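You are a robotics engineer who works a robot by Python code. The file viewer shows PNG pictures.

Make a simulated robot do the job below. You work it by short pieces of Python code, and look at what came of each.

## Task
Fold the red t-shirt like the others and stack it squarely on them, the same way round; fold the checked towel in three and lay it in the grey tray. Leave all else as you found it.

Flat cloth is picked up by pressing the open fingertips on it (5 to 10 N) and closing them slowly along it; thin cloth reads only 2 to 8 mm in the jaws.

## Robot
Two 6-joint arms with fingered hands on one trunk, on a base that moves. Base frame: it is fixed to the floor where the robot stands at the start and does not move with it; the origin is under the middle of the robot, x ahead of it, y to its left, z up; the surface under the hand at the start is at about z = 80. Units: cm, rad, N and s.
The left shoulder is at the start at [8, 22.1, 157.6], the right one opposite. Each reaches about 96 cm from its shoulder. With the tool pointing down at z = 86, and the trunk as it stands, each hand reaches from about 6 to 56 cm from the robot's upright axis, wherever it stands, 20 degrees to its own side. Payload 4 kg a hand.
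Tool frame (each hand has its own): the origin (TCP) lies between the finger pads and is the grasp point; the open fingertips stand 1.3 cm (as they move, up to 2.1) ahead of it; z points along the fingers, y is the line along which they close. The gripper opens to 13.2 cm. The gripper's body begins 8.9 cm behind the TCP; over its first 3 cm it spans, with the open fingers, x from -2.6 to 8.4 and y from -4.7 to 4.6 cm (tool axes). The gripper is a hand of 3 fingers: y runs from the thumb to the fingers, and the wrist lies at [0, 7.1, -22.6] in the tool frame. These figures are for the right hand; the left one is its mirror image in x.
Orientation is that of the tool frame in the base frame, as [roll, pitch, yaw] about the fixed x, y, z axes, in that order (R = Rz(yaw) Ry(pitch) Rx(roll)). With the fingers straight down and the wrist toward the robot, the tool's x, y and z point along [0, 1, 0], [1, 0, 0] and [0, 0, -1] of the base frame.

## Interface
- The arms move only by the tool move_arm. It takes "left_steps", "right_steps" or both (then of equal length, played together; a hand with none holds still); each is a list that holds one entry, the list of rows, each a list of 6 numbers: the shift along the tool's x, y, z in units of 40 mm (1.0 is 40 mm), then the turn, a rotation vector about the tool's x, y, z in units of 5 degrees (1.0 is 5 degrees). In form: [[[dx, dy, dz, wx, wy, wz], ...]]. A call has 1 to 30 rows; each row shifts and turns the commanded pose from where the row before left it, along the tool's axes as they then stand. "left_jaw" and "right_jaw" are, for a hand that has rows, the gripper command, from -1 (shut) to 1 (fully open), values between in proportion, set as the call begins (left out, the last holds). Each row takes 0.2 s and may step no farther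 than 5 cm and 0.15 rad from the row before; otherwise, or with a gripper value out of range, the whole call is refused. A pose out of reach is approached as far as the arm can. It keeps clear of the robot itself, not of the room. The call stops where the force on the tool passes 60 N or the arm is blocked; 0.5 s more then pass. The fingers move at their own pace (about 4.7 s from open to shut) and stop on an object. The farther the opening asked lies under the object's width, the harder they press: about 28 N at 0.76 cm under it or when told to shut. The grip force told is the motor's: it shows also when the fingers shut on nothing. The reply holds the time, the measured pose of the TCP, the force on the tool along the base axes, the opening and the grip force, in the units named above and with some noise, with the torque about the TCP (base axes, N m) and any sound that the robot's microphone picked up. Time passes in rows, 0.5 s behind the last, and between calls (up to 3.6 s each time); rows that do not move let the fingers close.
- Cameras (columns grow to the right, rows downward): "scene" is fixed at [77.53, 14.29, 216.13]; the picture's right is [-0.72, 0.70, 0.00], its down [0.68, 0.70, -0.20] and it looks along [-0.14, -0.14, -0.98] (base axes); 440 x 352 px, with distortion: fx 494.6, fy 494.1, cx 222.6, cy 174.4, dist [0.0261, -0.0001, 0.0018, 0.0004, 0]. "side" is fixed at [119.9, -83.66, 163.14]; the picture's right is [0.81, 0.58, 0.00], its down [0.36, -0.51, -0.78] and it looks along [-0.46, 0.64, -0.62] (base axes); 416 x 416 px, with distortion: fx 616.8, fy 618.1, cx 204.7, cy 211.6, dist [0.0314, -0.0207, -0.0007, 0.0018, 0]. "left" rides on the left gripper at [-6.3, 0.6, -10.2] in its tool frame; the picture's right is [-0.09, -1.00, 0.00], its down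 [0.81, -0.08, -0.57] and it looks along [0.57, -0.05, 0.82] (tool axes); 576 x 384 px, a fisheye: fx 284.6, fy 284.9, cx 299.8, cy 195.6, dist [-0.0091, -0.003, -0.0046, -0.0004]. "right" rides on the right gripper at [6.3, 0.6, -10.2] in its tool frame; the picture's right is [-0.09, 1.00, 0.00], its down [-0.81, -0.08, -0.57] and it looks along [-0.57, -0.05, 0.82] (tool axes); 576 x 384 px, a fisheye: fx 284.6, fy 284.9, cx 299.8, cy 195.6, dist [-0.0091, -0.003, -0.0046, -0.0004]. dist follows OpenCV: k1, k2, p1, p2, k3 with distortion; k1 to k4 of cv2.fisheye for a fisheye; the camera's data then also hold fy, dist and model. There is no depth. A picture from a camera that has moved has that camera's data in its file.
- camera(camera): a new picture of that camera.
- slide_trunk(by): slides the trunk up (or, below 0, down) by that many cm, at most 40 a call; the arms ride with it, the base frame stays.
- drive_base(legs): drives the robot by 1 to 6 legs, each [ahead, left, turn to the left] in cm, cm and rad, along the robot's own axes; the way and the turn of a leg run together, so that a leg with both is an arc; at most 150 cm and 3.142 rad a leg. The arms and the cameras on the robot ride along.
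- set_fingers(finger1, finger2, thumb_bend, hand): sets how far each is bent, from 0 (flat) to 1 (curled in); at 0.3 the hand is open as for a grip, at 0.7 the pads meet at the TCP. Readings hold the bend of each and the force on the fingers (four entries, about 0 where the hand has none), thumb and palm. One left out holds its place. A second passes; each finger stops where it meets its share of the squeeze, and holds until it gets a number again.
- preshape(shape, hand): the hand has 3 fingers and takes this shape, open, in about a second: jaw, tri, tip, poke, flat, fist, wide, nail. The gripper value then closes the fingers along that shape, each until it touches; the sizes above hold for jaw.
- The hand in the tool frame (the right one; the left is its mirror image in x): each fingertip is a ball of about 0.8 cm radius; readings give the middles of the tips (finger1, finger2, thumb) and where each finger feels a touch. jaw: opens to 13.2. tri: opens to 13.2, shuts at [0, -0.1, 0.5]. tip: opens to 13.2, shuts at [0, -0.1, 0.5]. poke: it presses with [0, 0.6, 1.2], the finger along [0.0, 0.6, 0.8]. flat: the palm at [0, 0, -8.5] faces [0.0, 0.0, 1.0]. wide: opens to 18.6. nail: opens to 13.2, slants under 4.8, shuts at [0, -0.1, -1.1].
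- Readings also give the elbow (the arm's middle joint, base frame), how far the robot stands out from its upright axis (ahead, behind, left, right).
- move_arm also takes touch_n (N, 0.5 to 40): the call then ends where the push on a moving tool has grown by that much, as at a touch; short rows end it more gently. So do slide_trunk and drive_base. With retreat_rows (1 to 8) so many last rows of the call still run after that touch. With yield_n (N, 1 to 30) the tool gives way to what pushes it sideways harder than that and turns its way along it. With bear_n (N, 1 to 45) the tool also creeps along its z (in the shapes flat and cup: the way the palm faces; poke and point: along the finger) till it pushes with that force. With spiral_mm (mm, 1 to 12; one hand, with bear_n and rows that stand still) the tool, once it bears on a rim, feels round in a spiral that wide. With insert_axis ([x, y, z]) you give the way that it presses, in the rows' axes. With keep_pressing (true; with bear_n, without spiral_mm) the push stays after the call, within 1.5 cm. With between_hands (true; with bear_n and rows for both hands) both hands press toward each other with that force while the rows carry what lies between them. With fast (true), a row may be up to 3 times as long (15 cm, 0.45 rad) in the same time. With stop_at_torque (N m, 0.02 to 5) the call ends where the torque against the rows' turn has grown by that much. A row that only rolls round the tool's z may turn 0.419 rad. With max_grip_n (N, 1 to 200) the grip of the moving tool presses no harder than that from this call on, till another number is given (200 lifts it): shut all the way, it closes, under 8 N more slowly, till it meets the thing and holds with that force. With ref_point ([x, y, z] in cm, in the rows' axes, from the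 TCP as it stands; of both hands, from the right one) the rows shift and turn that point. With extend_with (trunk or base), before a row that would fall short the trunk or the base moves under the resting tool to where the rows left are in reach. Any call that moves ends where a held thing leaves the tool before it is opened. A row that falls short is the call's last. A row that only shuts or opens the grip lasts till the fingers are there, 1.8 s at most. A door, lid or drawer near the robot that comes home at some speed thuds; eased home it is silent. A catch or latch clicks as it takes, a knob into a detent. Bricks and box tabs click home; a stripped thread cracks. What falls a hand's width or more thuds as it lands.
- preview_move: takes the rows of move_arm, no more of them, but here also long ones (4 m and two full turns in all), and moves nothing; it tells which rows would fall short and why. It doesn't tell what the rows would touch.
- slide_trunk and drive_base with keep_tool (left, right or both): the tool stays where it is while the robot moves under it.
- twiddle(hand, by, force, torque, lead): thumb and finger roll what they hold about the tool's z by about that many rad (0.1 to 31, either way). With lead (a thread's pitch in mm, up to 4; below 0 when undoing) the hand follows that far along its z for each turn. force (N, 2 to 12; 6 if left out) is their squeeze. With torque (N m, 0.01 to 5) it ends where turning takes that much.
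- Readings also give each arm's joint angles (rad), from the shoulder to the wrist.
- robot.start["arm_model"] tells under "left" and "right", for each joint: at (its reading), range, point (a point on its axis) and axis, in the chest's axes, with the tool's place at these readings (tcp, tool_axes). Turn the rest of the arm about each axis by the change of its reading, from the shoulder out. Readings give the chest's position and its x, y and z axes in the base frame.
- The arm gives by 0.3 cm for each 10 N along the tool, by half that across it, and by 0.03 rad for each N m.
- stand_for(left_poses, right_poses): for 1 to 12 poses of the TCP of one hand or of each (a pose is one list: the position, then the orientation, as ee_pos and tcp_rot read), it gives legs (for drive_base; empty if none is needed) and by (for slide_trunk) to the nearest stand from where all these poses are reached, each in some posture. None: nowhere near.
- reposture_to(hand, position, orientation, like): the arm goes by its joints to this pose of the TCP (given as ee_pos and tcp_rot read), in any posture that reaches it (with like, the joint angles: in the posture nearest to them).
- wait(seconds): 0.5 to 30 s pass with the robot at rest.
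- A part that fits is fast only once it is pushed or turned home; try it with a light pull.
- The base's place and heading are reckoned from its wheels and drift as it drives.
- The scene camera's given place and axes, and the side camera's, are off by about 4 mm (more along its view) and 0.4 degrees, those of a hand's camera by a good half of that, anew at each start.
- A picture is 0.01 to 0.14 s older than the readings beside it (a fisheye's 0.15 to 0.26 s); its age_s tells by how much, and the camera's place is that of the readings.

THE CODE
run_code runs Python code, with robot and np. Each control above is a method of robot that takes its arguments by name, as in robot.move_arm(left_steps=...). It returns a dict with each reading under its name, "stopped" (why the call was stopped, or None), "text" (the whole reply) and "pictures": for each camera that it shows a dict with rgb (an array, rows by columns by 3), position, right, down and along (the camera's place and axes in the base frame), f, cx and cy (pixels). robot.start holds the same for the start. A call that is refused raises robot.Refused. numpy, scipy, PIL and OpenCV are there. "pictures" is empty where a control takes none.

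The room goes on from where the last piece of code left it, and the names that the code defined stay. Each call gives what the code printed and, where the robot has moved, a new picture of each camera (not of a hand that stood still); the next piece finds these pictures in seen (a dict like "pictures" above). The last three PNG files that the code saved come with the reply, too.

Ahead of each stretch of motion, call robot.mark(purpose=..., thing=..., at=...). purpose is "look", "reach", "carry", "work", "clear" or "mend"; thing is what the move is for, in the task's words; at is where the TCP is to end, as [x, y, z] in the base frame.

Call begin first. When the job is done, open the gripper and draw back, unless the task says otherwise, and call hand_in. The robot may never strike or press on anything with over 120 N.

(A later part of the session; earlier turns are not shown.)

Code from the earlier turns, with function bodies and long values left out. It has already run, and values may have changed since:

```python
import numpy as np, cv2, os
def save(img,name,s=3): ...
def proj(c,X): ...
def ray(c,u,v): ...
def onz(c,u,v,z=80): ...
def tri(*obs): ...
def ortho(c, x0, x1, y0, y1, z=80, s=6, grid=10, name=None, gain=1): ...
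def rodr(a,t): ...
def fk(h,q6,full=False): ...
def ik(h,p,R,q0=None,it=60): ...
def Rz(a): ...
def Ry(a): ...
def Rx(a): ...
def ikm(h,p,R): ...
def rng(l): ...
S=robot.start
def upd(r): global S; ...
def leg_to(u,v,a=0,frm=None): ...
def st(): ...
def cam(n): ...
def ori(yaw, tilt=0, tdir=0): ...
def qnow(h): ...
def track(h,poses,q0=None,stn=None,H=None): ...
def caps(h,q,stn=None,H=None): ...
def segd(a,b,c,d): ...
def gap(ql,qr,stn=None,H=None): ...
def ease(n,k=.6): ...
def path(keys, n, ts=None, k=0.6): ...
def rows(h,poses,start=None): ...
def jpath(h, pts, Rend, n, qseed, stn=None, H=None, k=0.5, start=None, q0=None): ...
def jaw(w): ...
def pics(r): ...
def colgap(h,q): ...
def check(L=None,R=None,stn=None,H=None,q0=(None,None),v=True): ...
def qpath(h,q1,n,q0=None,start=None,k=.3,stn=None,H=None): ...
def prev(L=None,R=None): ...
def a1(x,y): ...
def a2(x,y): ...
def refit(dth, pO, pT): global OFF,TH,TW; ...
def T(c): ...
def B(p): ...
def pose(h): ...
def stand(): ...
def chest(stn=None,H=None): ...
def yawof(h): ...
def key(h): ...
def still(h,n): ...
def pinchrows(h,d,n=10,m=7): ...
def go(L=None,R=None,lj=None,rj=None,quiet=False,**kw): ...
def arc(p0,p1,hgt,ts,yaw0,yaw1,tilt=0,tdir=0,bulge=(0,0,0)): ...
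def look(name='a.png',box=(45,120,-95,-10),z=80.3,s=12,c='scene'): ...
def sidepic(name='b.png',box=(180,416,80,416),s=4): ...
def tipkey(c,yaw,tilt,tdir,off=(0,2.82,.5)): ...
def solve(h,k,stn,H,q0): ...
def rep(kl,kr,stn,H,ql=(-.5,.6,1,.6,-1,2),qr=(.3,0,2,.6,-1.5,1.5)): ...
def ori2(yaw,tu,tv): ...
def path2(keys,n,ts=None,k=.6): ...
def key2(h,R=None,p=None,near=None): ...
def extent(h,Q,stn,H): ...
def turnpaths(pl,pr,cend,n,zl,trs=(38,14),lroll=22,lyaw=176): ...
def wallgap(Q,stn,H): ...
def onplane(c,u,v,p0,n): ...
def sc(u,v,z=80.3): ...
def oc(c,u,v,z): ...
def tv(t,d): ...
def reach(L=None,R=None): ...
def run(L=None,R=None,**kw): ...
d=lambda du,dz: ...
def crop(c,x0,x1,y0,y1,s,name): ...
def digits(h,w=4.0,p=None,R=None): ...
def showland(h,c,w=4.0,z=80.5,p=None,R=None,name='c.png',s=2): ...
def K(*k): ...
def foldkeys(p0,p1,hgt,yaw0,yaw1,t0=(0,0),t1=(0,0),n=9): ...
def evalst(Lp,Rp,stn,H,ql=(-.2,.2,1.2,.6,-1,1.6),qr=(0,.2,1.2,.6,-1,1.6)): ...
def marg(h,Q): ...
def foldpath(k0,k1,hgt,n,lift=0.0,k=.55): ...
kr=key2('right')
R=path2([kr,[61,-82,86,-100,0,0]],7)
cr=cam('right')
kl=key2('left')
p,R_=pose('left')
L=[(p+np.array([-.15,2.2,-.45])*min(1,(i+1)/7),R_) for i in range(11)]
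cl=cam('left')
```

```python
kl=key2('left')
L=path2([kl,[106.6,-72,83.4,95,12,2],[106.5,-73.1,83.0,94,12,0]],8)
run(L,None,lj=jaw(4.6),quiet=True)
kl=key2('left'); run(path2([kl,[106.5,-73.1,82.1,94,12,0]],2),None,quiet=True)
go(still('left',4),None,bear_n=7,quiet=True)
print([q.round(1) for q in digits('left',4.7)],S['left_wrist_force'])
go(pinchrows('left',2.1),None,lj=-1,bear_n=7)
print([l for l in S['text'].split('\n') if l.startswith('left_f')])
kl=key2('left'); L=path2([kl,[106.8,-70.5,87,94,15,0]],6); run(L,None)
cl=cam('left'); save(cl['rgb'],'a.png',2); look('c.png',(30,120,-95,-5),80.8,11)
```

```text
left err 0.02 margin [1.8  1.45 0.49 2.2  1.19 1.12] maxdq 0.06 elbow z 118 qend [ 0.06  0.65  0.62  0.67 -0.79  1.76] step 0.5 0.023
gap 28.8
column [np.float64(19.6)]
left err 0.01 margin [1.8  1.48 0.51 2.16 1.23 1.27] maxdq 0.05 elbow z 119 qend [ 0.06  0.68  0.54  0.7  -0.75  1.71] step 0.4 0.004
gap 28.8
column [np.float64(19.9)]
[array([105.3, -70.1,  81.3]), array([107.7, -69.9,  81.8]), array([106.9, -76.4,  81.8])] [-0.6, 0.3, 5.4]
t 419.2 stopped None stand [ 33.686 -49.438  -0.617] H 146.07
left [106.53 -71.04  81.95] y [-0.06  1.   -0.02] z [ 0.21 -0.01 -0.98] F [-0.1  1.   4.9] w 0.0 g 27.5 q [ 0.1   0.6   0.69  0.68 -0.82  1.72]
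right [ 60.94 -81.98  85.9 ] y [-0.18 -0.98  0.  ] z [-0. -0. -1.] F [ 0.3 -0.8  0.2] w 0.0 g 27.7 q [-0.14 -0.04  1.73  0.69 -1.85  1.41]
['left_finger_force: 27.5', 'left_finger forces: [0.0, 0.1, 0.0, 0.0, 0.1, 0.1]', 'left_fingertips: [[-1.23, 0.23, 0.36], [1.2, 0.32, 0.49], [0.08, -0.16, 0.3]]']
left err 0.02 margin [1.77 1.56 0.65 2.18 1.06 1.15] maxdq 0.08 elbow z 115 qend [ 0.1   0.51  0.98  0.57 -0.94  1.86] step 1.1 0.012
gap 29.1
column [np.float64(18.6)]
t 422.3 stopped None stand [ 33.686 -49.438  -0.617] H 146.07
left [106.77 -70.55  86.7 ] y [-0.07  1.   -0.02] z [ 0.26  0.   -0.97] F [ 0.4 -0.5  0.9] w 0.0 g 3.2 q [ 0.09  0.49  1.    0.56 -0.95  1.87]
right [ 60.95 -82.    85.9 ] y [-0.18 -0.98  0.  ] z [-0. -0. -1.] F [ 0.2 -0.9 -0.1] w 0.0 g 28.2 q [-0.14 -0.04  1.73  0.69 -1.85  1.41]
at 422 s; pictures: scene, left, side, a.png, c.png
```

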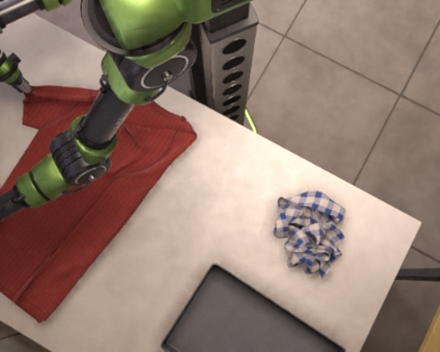

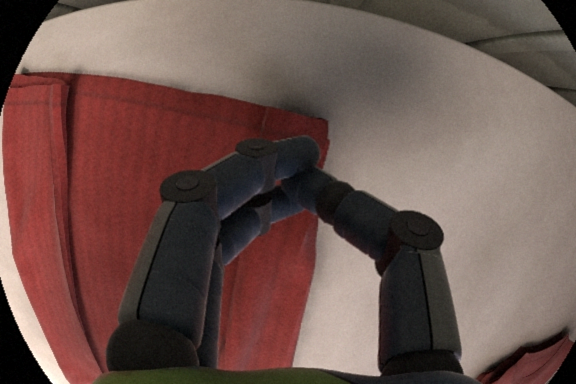

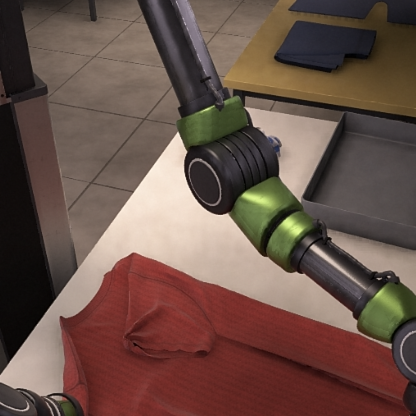

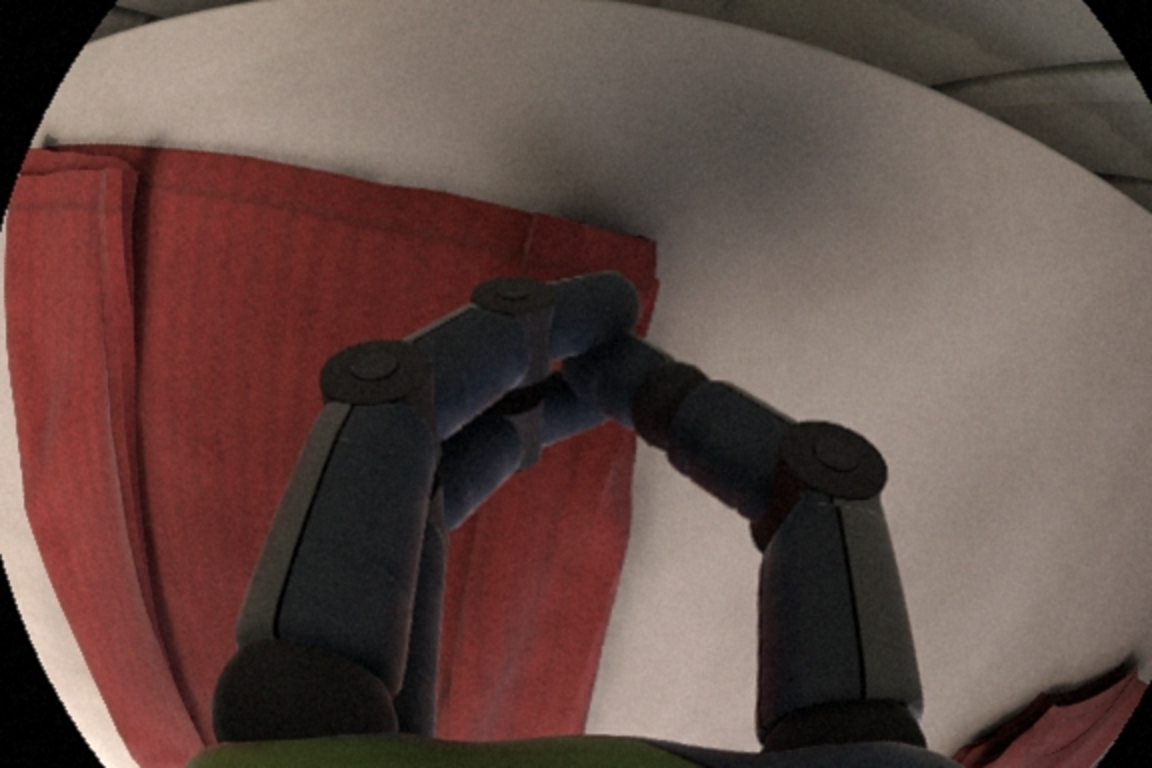

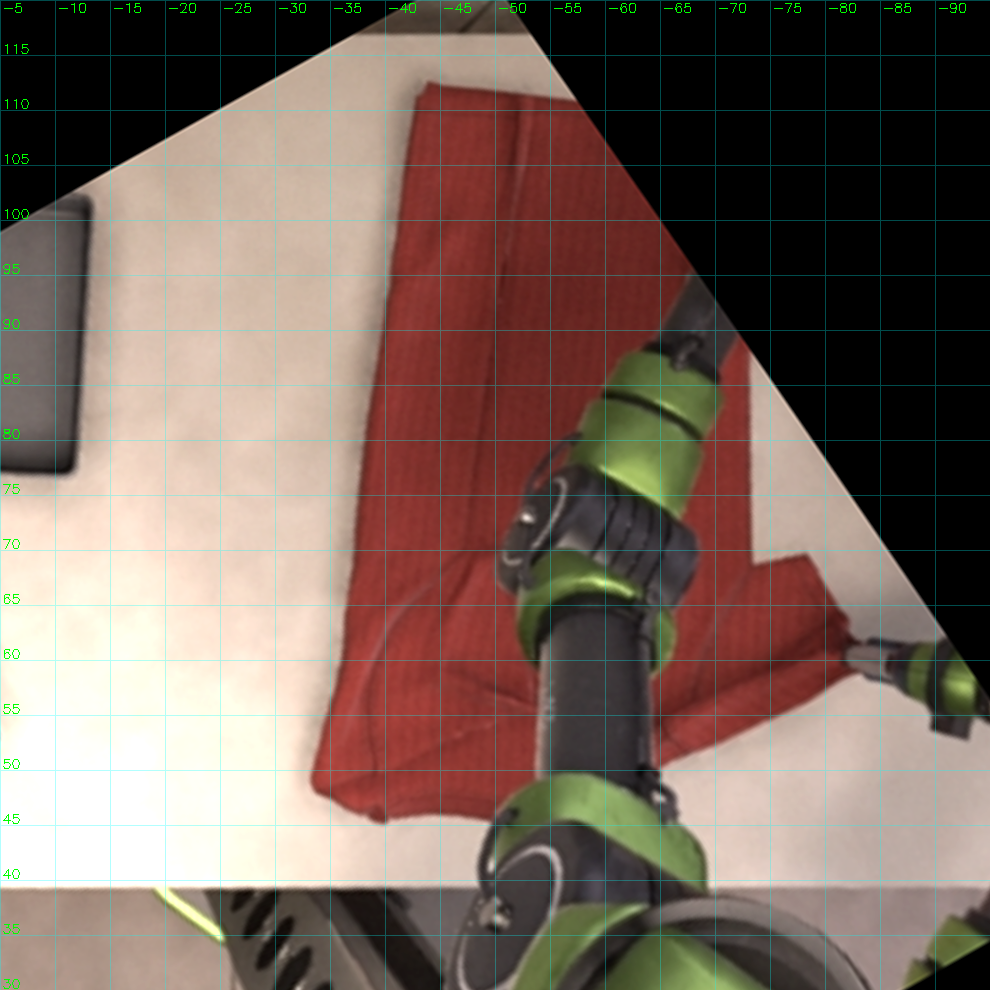

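```python
ortho(cl,90,115,-80,-55,80.8,36,5,'a.png',gain=1.5); crop(cl,200,360,80,260,6,'b.png')
for Hh in (146,143,141):
    for tl in (0,5,10):
        Q,E=track('left',[K(106.3,-73.5,81.6,94,tl,0)]*3,qnow('left'),stand(),Hh); print(Hh,tl,E[-1].round(2),Q[-1].round(2))
```

```text
146 0 1.64 [ 0.09  0.76  0.4   0.75 -0.86  1.76]
146 5 0.34 [ 0.07  0.85  0.21  0.83 -0.72  1.6 ]
146 10 0.01 [ 0.06  0.69  0.5   0.72 -0.75  1.71]
143 0 0.06 [ 0.09  0.9   0.21  0.79 -0.85  1.7 ]
143 5 0.02 [ 0.08  0.7   0.59  0.68 -0.91  1.83]
143 10 0.0 [ 0.06  0.62  0.74  0.62 -0.88  1.85]
141 0 0.0 [ 0.09  0.76  0.54  0.69 -0.99  1.87]
141 5 0.0 [ 0.08  0.66  0.72  0.63 -0.98  1.9 ]
141 10 0.01 [ 0.06  0.59  0.85  0.59 -0.95  1.91]
at 422 s; pictures: a.png, b.png
```

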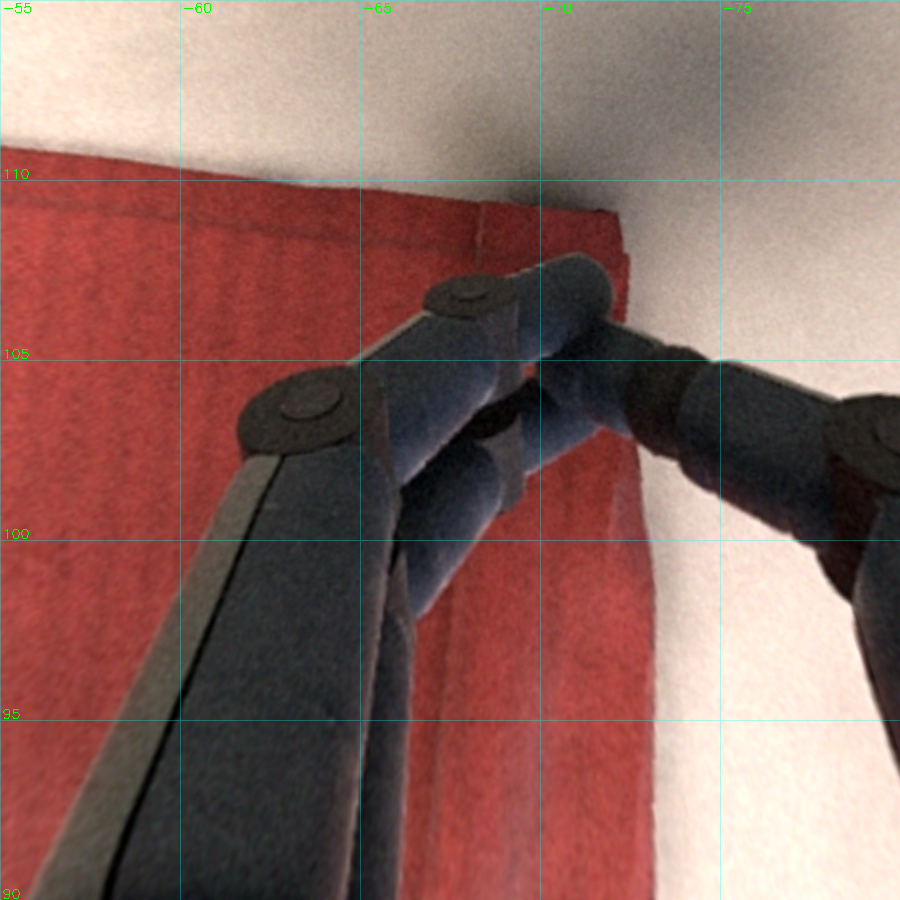

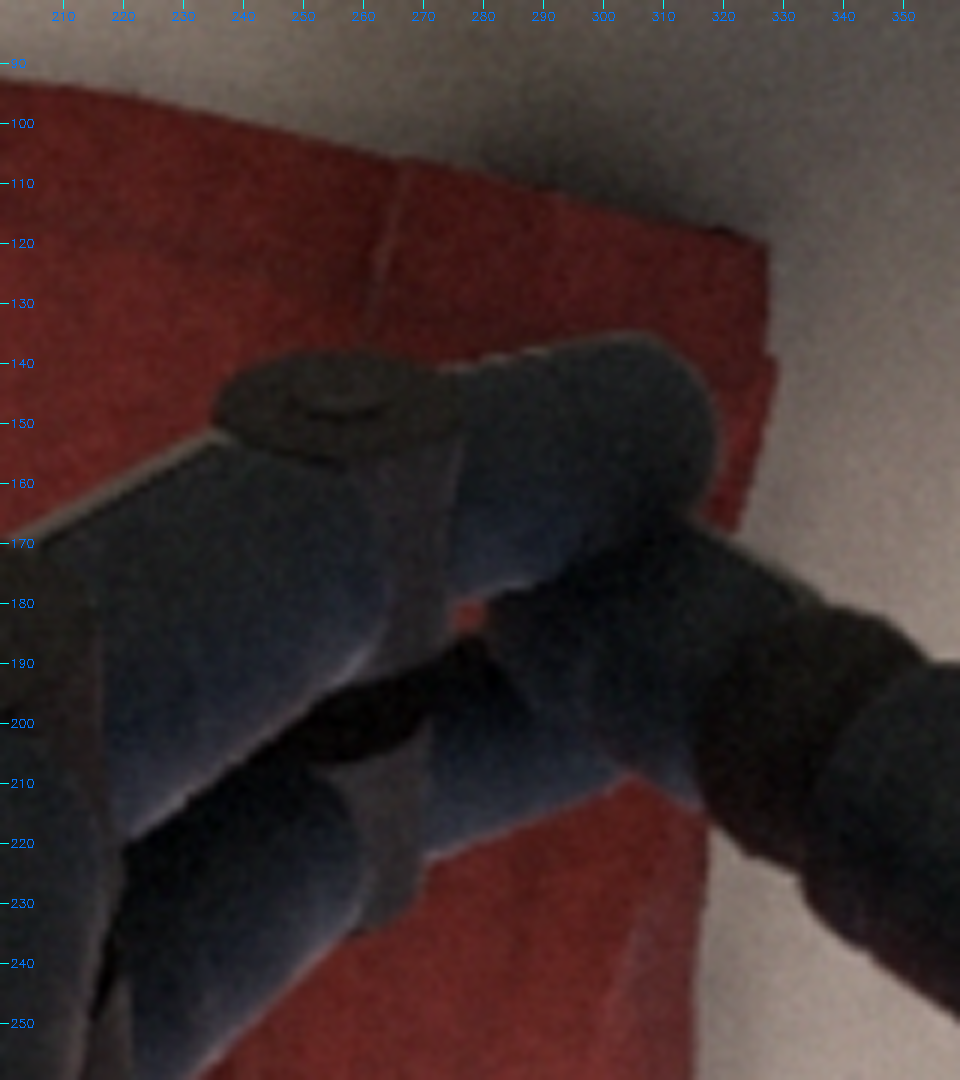

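```python
kr=key2('right')
for Hh in (142,143,144):
  for ry,tl in ((-110,(0,-5)),(-110,(0,-15)),(-120,(0,0)),(-120,(-8,0)),(-110,(-8,-10))):
    Rp=foldpath(kr,[64.3,-46,83.3,ry,*tl],10.5,12)
    Lp=foldpath([106.5,-70.5,81.8,94,3,0],[107,-64.5,83.5,94,8,-15],4,12)
    eL,eR,g,cg,QL,QR=evalst(Lp,Rp,stand(),Hh)
    print(Hh,ry,tl,[float(round(x,2)) for x in (eL,eR,g,cg,marg('left',QL),marg('right',QR))])
```

```text
142 -110 (0, -5) [0.02, 0.01, 1.0, 11.38, 0.74, 0.0]
142 -110 (0, -15) [0.02, 0.01, -1.06, 11.05, 0.74, 0.01]
142 -120 (0, 0) [0.02, 0.01, 1.74, 11.44, 0.74, 0.01]
142 -120 (-8, 0) [0.02, 0.01, 0.7, 11.52, 0.74, 0.0]
142 -110 (-8, -10) [0.02, 0.05, -2.46, 11.36, 0.74, 0.0]
143 -110 (0, -5) [0.02, 0.01, 1.61, 11.38, 0.68, 0.03]
143 -110 (0, -15) [0.02, 0.01, -0.56, 11.05, 0.68, 0.03]
143 -120 (0, 0) [0.02, 0.01, 2.42, 11.44, 0.68, 0.03]
143 -120 (-8, 0) [0.02, 0.01, 1.17, 11.52, 0.68, 0.03]
143 -110 (-8, -10) [0.02, 0.01, -1.98, 11.35, 0.68, 0.02]
144 -110 (0, -5) [0.01, 0.01, 2.02, 11.38, 0.62, 0.05]
144 -110 (0, -15) [0.01, 0.01, -0.12, 11.05, 0.62, 0.05]
144 -120 (0, 0) [0.01, 0.01, 3.12, 11.44, 0.62, 0.05]
144 -120 (-8, 0) [0.01, 0.01, 1.5, 11.52, 0.62, 0.05]
144 -110 (-8, -10) [0.01, 0.01, -1.59, 11.35, 0.62, 0.04]
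at 422 s; pictures: none, as the robot has not moved
```

```python
for yw in (110,120,130):
    for tl in (0,3):
        Q,E=track('left',[K(107.5,-72,81.6,yw,tl,0)]*3,qnow('left'),stand(),146); print(yw,tl,E[-1].round(2),Q[-1].round(2))
for Hh in (146,149,151):
  for ly in (95,120):
    for ry,tl in ((-110,(0,-5)),(-120,(5,0))):
        Rp=foldpath(kr,[64.3,-46,83.3,ry,*tl],10.5,12)
        Lp=foldpath([106.5,-70.5,82.8,ly,14,0],[107,-64.5,83.5,ly,14,-15],4,12)
        eL,eR,g,cg,QL,QR=evalst(Lp,Rp,stand(),Hh)
        print(Hh,ly,ry,tl,[float(round(x,2)) for x in (eL,eR,g,cg,marg('left',QL),marg('right',QR))])
```

```text
110 0 0.64 [ 0.1   0.83  0.26  0.75 -0.65  1.92]
110 3 0.03 [ 0.09  0.84  0.21  0.78 -0.59  1.87]
120 0 0.16 [ 0.08  0.85  0.21  0.68 -0.53  2.13]
120 3 0.0 [ 0.07  0.73  0.45  0.56 -0.58  2.24]
130 0 0.01 [ 0.07  0.77  0.37  0.43 -0.51  2.51]
130 3 0.0 [ 0.06  0.69  0.52  0.36 -0.52  2.57]
146 95 -110 (0, -5) [0.02, 0.01, 1.23, 11.38, 0.83, 0.09]
146 95 -120 (5, 0) [0.02, 0.01, 3.38, 11.17, 0.83, 0.1]
146 120 -110 (0, -5) [0.02, 0.01, -0.76, 11.38, 0.63, 0.09]
146 120 -120 (5, 0) [0.02, 0.01, 1.74, 11.17, 0.63, 0.1]
149 95 -110 (0, -5) [0.0, 0.01, 2.65, 11.35, 0.65, 0.16]
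149 95 -120 (5, 0) [0.0, 0.01, 5.86, 10.88, 0.65, 0.17]
149 120 -110 (0, -5) [0.02, 0.01, 0.47, 11.35, 0.71, 0.16]
149 120 -120 (5, 0) [0.02, 0.01, 3.71, 10.88, 0.71, 0.17]
151 95 -110 (0, -5) [0.0, 0.01, 4.11, 11.21, 0.46, 0.2]
151 95 -120 (5, 0) [0.0, 0.01, 7.2, 10.76, 0.46, 0.21]
151 120 -110 (0, -5) [0.01, 0.01, 1.76, 11.21, 0.62, 0.2]
151 120 -120 (5, 0) [0.01, 0.01, 5.0, 10.76, 0.62, 0.21]
at 422 s; pictures: none, as the robot has not moved
```

```python
kl=key2('left')
L=path2([kl,[107.2,-71.8,85,118,6,0],[107.4,-72.1,82.3,125,3.5,0]],10)
robot.mark(purpose='mend',thing='red t-shirt',at=B([107.4,-72.1,81.8]))
run(L,None,lj=jaw(4.6),quiet=True)
go(still('left',4),None,bear_n=8,quiet=True)
print([q.round(1) for q in digits('left',4.7)],S['left_wrist_force'],S['left_width'])
cl=cam('left'); save(cl['rgb'],'b.png',2)
```

```text
left err 0.02 margin [1.77 1.45 0.46 2.3  1.08 0.6 ] maxdq 0.11 elbow z 115 qend [ 0.07  0.71  0.49  0.46 -0.55  2.4 ] step 1.1 0.076
gap 29.0
column [np.float64(18.6)]
[array([104.8, -70.2,  81.1]), array([106.7, -68.8,  81.3]), array([109.4, -74.7,  81.5])] [-1.1, 0.1, 6.4] 4.64
at 426 s; pictures: scene, left, side, b.png
```

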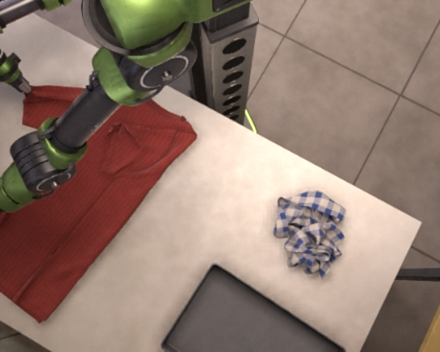

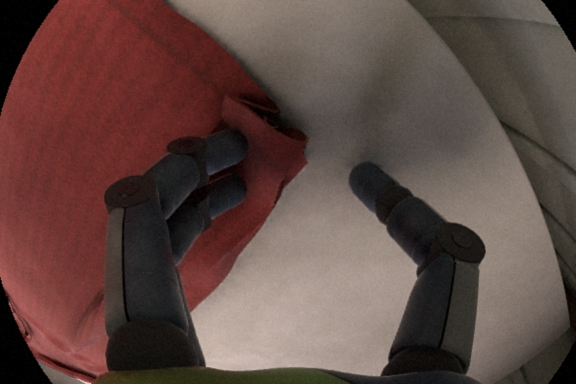

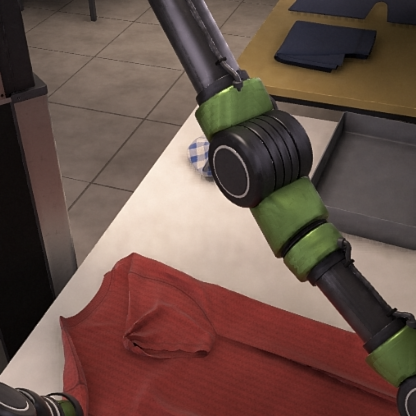

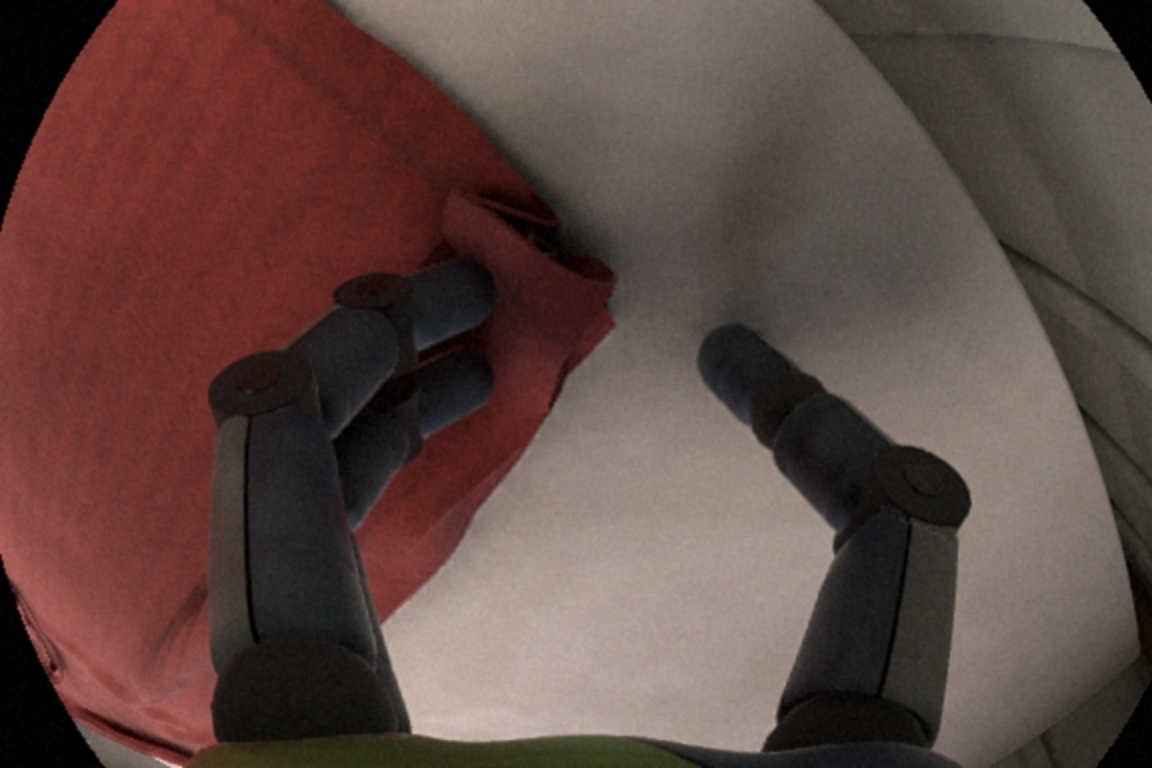

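```python
go(pinchrows('left',1.6),None,lj=-1,bear_n=8)
print([l for l in S['text'].split('\n') if l.startswith('left_f')])
kl=key2('left'); L=path2([kl,[106.8,-69.5,85.5,112,10,0]],6); run(L,None)
cl=cam('left'); save(cl['rgb'],'a.png',2); look('c.png',(30,120,-95,-5),80.8,11)
```

```text
t 429.1 stopped None stand [ 33.686 -49.438  -0.617] H 146.07
left [106.64 -70.78  81.7 ] y [-0.57  0.82 -0.04] z [ 0.07 -0.   -1.  ] F [-1.9  0.3  6. ] w 0.0 g 28.0 q [ 0.08  0.61  0.67  0.42 -0.62  2.44]
right [ 60.94 -82.02  85.91] y [-0.18 -0.98  0.  ] z [-0. -0. -1.] F [ 0.1 -0.7 -0.2] w 0.0 g 28.2 q [-0.14 -0.04  1.73  0.69 -1.85  1.41]
['left_finger_force: 28.0', 'left_finger forces: [0.0, 0.0, 0.0, 0.0, 0.0, 0.0]', 'left_fingertips: [[-1.22, 0.7, 0.56], [1.2, 0.9, 0.4], [0.03, -0.85, 0.36]]']
left err 0.02 margin [1.77 1.55 0.62 2.37 1.21 0.6 ] maxdq 0.07 elbow z 115 qend [ 0.1   0.51  0.94  0.49 -0.8   2.18] step 0.9 0.055
gap 28.9
column [np.float64(18.5)]
t 431.1 stopped None stand [ 33.686 -49.438  -0.617] H 146.07
left [106.69 -69.51  85.2 ] y [-0.37  0.93 -0.07] z [ 0.17 -0.   -0.98] F [-0.1 -0.9  0.5] w 0.0 g 28.0 q [ 0.1   0.48  0.98  0.49 -0.81  2.19]
right [ 60.95 -82.    85.9 ] y [-0.18 -0.98  0.  ] z [-0. -0. -1.] F [ 0.  -0.5  0.1] w 0.0 g 28.1 q [-0.14 -0.04  1.73  0.69 -1.85  1.41]
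at 432 s; pictures: scene, left, side, a.png, c.png
```

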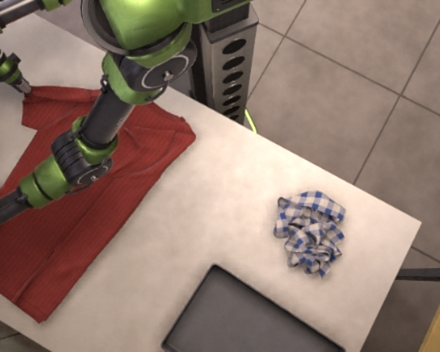

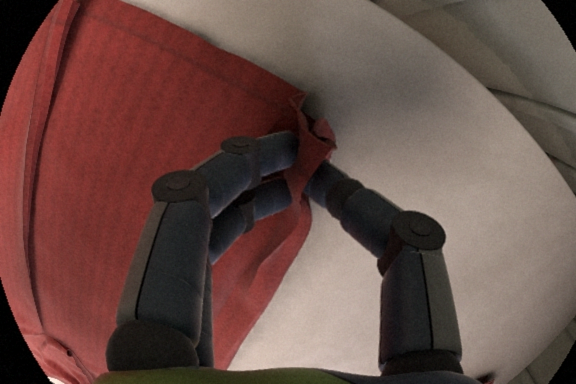

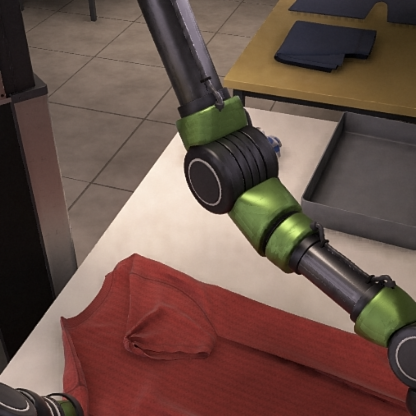

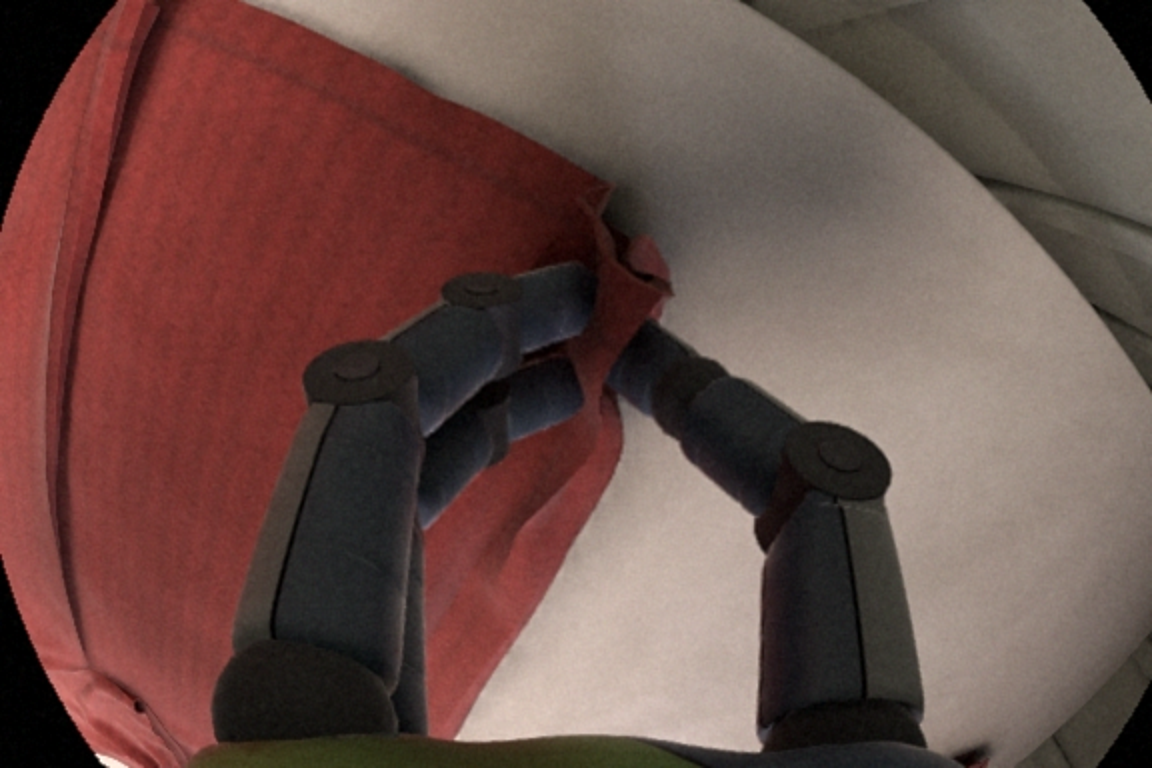

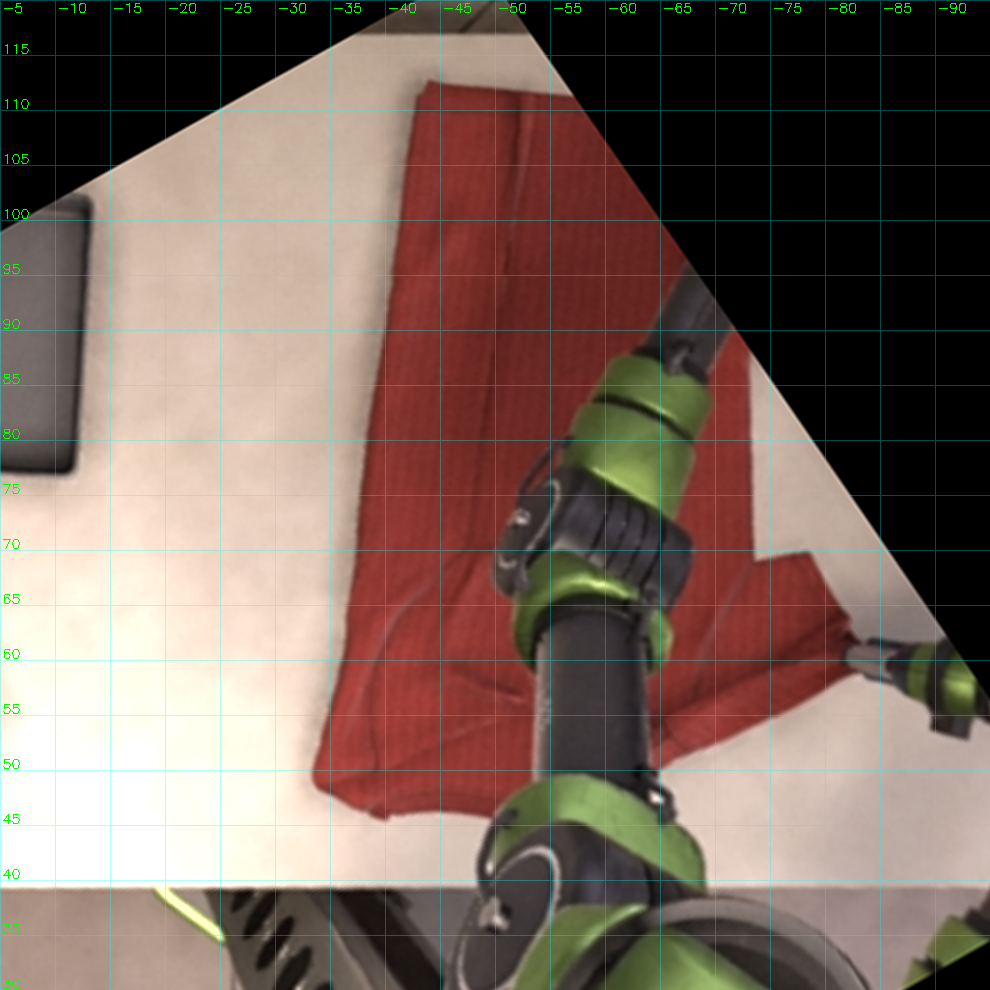

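```python
robot.mark(purpose='work',thing='red t-shirt',at=B([64.5,-46.5,83.3]))
r=upd(robot.slide_trunk(by=3.5,keep_tool='left')); st()
kl=key2('left'); kr=key2('right')
L=path2([kl,[107,-68.3,85.3,104,14,-6],[107.2,-66.8,83.2,98,14,-15]],22)
R=path2([kr,[61.8,-75,94.5,-104,2,0],[63,-62,95.5,-112,5,0],[64.2,-51,90,-118,5,0],[64.6,-47.3,83.6,-120,5,0]],22)
check(L,R); prev(L,R)
```

```text
t 433.6 stopped None stand [ 33.686 -49.438  -0.617] H 149.58
left [106.67 -69.49  85.17] y [-0.37  0.93 -0.06] z [ 0.17 -0.   -0.99] F [-0.1 -0.6  0.5] w 0.0 g 28.2 q [ 0.1   0.52  0.8   0.56 -0.69  2.09]
right [ 60.96 -82.02  89.37] y [-0.18 -0.98  0.  ] z [-0. -0. -1.] F [ 0.3 -0.7 -0.7] w 0.0 g 28.2 q [-0.14 -0.04  1.73  0.69 -1.85  1.41]
left err 0.02 margin [1.61 1.62 0.63 1.71 1.19 0.94] maxdq 0.05 elbow z 118 qend [ 0.25  0.51  0.67  1.15 -0.82  1.31] step 0.3 0.02
right err 0.02 margin [0.73 0.99 0.55 2.14 0.16 0.58] maxdq 0.08 elbow z 112 qend [-1.14 -0.01  1.51  0.4  -0.84  2.42] step 2.6 0.03
gap 7.4
column [np.float64(18.4), np.float64(10.9)]
['every row is in reach']
at 434 s; pictures: scene, right, side
```

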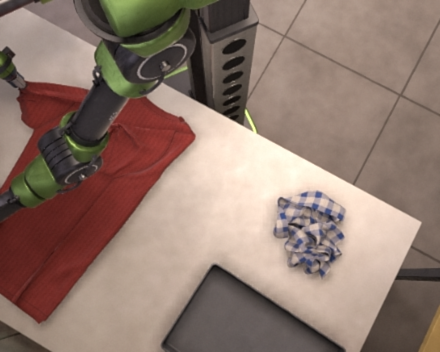

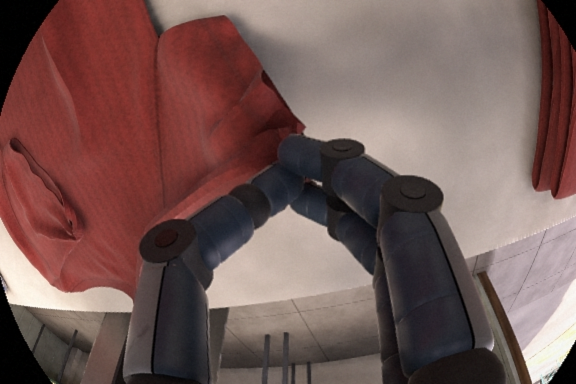

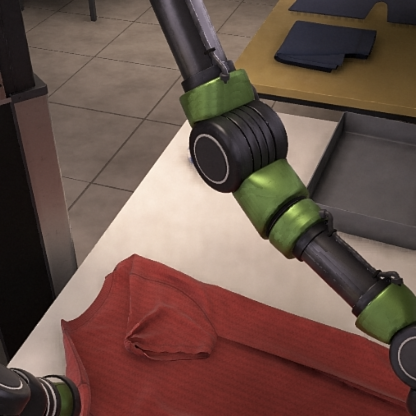

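```python
L=path2([kl,[107,-68.3,85.3,104,14,-6],[107.2,-67,83.2,98,14,-18]],22)
R=path2([kr,[61.8,-75,94,-104,2,0],[63,-62,95,-112,5,0],[64.2,-51.5,89.5,-118,5,-3],[64.6,-48,83.8,-118,6,-10]],22)
run(L,R)
look('a.png',(30,120,-95,-5),80.8,11)
look('b.png',(35,110,-80,-25),81,14,c='side')
cl=cam('left'); save(cl['rgb'],'c.png',2)
```

```text
left err 0.02 margin [1.6  1.62 0.59 1.62 1.17 0.94] maxdq 0.05 elbow z 118 qend [ 0.27  0.52  0.63  1.24 -0.84  1.23] step 0.3 0.023
right err 0.01 margin [0.65 0.98 0.56 2.14 0.16 0.47] maxdq 0.08 elbow z 112 qend [-1.21  0.02  1.5   0.18 -0.93  2.53] step 2.5 0.029
gap 7.3
column [np.float64(18.4), np.float64(10.9)]
t 439.7 stopped None stand [ 33.686 -49.438  -0.617] H 149.57
left [107.22 -67.    83.26] y [-0.1   0.94 -0.33] z [ 0.24 -0.3  -0.92] F [ 0.2 -0.3  1.5] w 0.0 g 28.5 q [ 0.27  0.49  0.69  1.21 -0.84  1.27]
right [ 64.65 -47.9   83.87] y [-0.47 -0.88  0.1 ] z [ 0.11 -0.17 -0.98] F [ 0.4 -0.7  1.1] w 0.0 g 27.7 q [-1.22  0.01  1.51  0.18 -0.92  2.53]
at 440 s; pictures: scene, right, left, side, a.png, b.png, c.png
```

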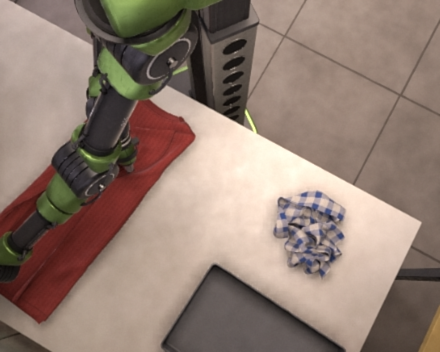

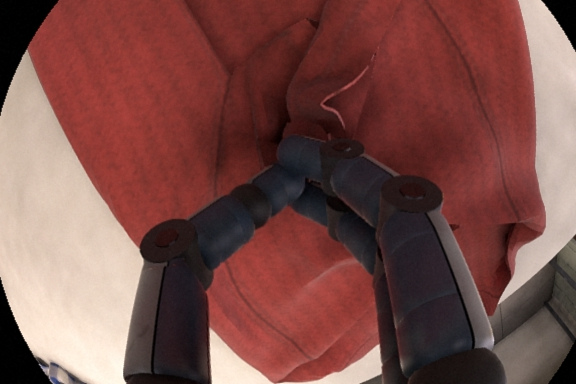

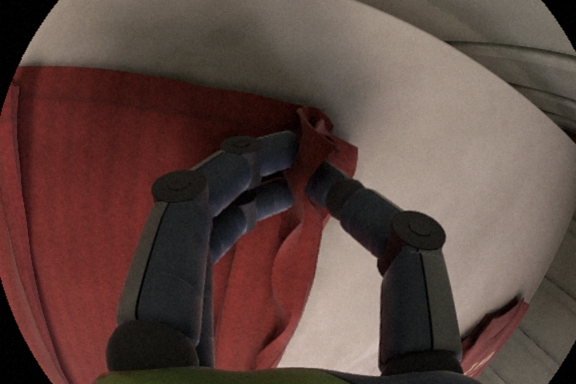

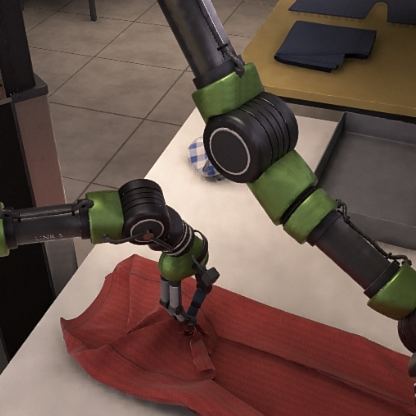

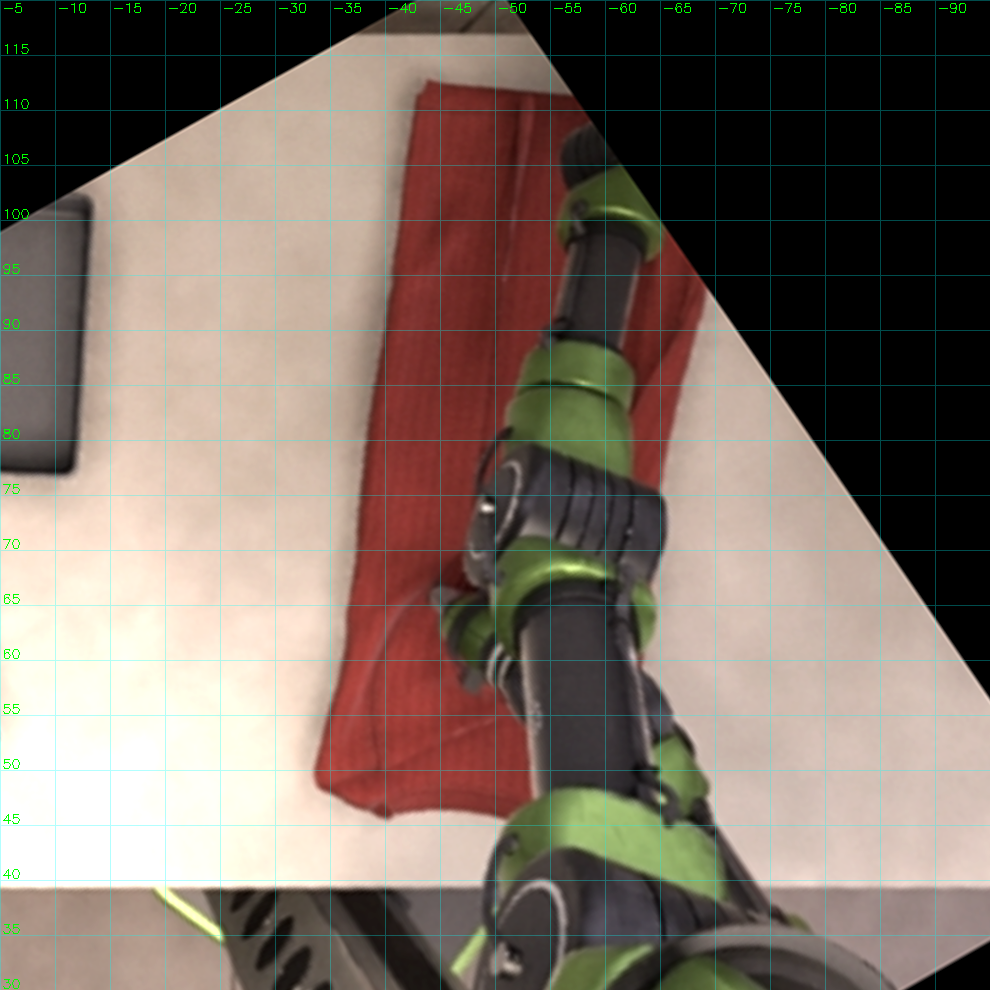

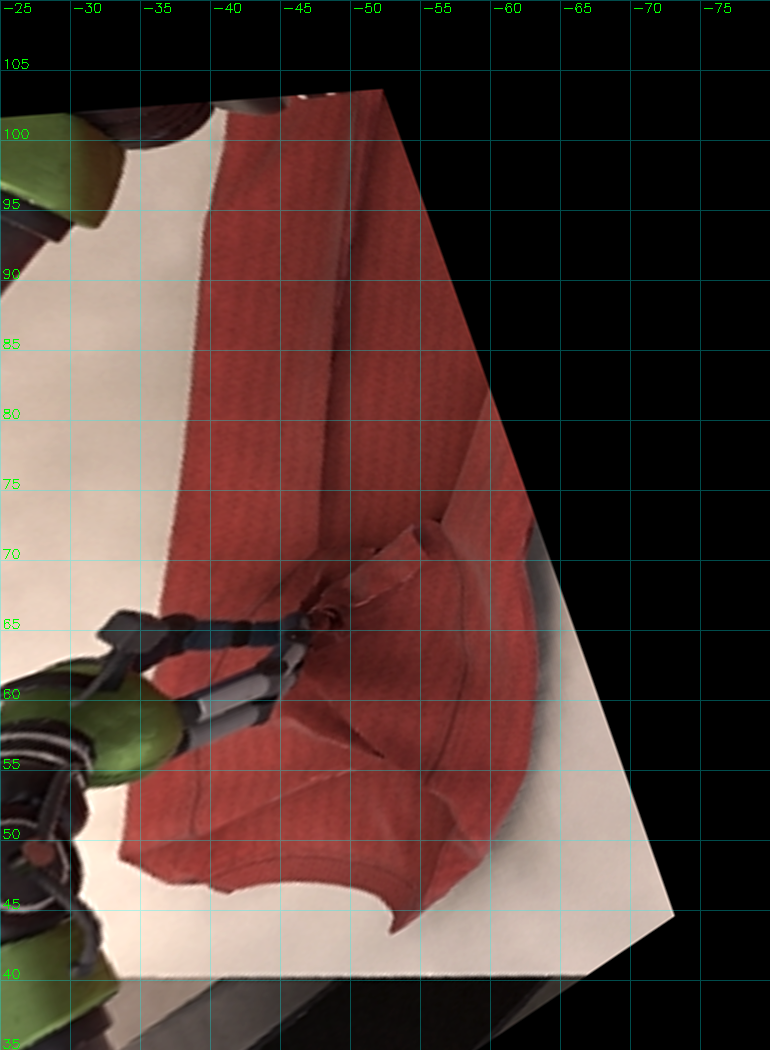

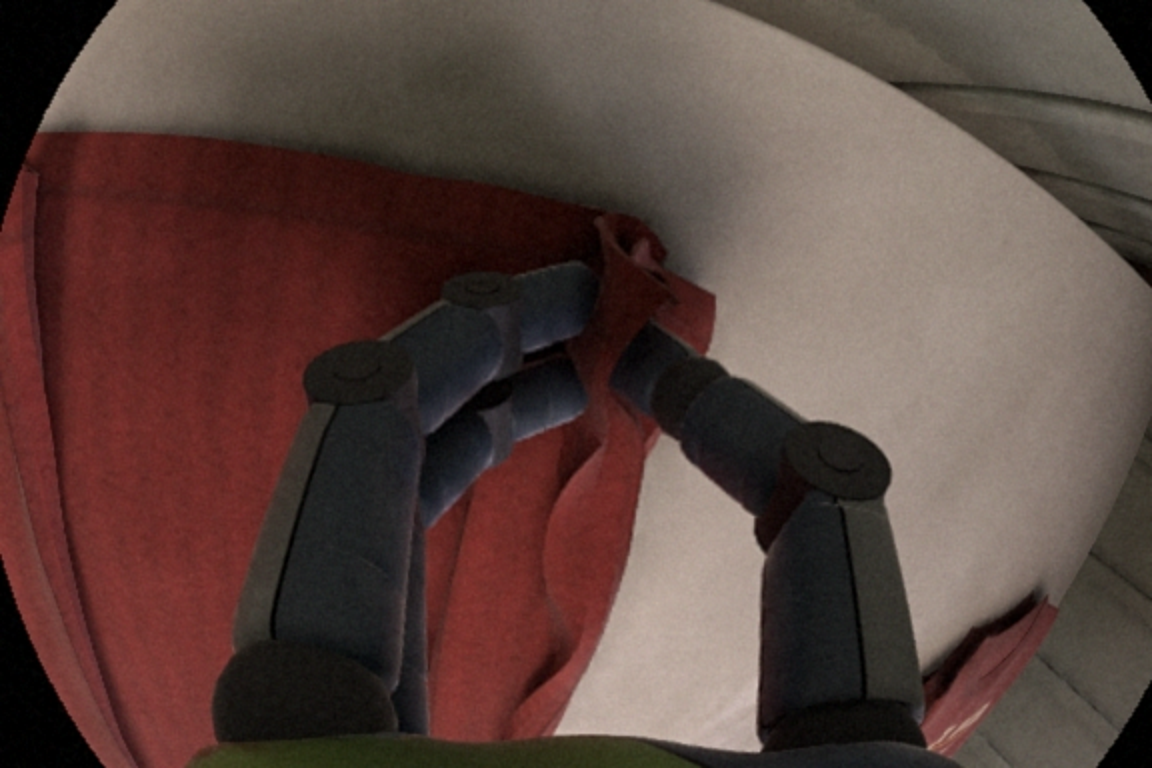

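```python
kl=key2('left'); kr=key2('right')
L=path2([kl,[107.6,-64.3,83.3,98,14,-22]],5); R=path2([kr,[64.4,-47.6,83.7,-118,6,-12]],5)
run(L,R,quiet=True)
cl=cam('left'); ortho(cl,85,115,-80,-50,80.8,28,5,'a.png',gain=1.4)
kl=key2('left'); kr=key2('right')
L=path2([kl,[107.6,-63.7,83.7,98,14,-22]],4)+path2([[107.6,-63.7,83.7,98,14,-22],[107.5,-61.5,84.6,98,14,-20],[105,-58,91,98,14,-6]],10)
R=path2([kr,[64.4,-47.4,84.1,-118,6,-12]],4)+path2([[64.4,-47.4,84.1,-118,6,-12],[64.2,-46.8,86,-118,6,-8],[60,-54,90,-122,4,0]],10)
robot.mark(purpose='clear',thing='red t-shirt',at=B([60,-54,90]))
run(L,R,lj=jaw(4.6),rj=jaw(4.6))
cl=cam('left'); save(cl['rgb'],'c.png',2); cr=cam('right'); save(cr['rgb'],'b.png',2)
```

```text
left err 0.02 margin [1.52 1.64 0.58 1.54 1.08 1.78] maxdq 0.03 elbow z 119 qend [ 0.35  0.51  0.62  1.33 -0.92  1.13] step 0.7 0.02
right err 0.01 margin [0.63 1.17 1.07 2.68 1.07 0.43] maxdq 0.02 elbow z 112 qend [-1.24  0.03  1.48  0.13 -0.94  2.57] step 0.1 0.011
gap 8.9
column [np.float64(19.0), np.float64(11.2)]
left err 0.02 margin [1.47 1.42 0.59 1.54 0.87 1.26] maxdq 0.09 elbow z 114 qend [ 0.34  0.27  1.33  0.74 -1.13  1.74] step 1.3 0.043
right err 0.02 margin [0.62 0.94 0.67 2.45 0.95 0.42] maxdq 0.06 elbow z 112 qend [-1.02 -0.21  1.9   0.41 -1.06  2.42] step 1.7 0.032
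gap 6.3
column [np.float64(16.3), np.float64(11.2)]
t 445.4 stopped None stand [ 33.686 -49.438  -0.617] H 149.57
left [104.99 -57.95  91.02] y [-0.12  0.98 -0.14] z [ 0.24 -0.11 -0.96] F [ 0.5 -0.5  0.3] w 4.71 g 0.1 q [ 0.35  0.26  1.36  0.75 -1.14  1.74]
right [ 59.97 -54.03  90.01] y [-0.52 -0.85 -0.04] z [ 0.08 -0.   -1.  ] F [ 0.3 -0.4 -0.1] w 4.75 g 0.0 q [-1.03 -0.22  1.91  0.4  -1.05  2.43]
at 445 s; pictures: scene, right, left, side, a.png, c.png, b.png
```

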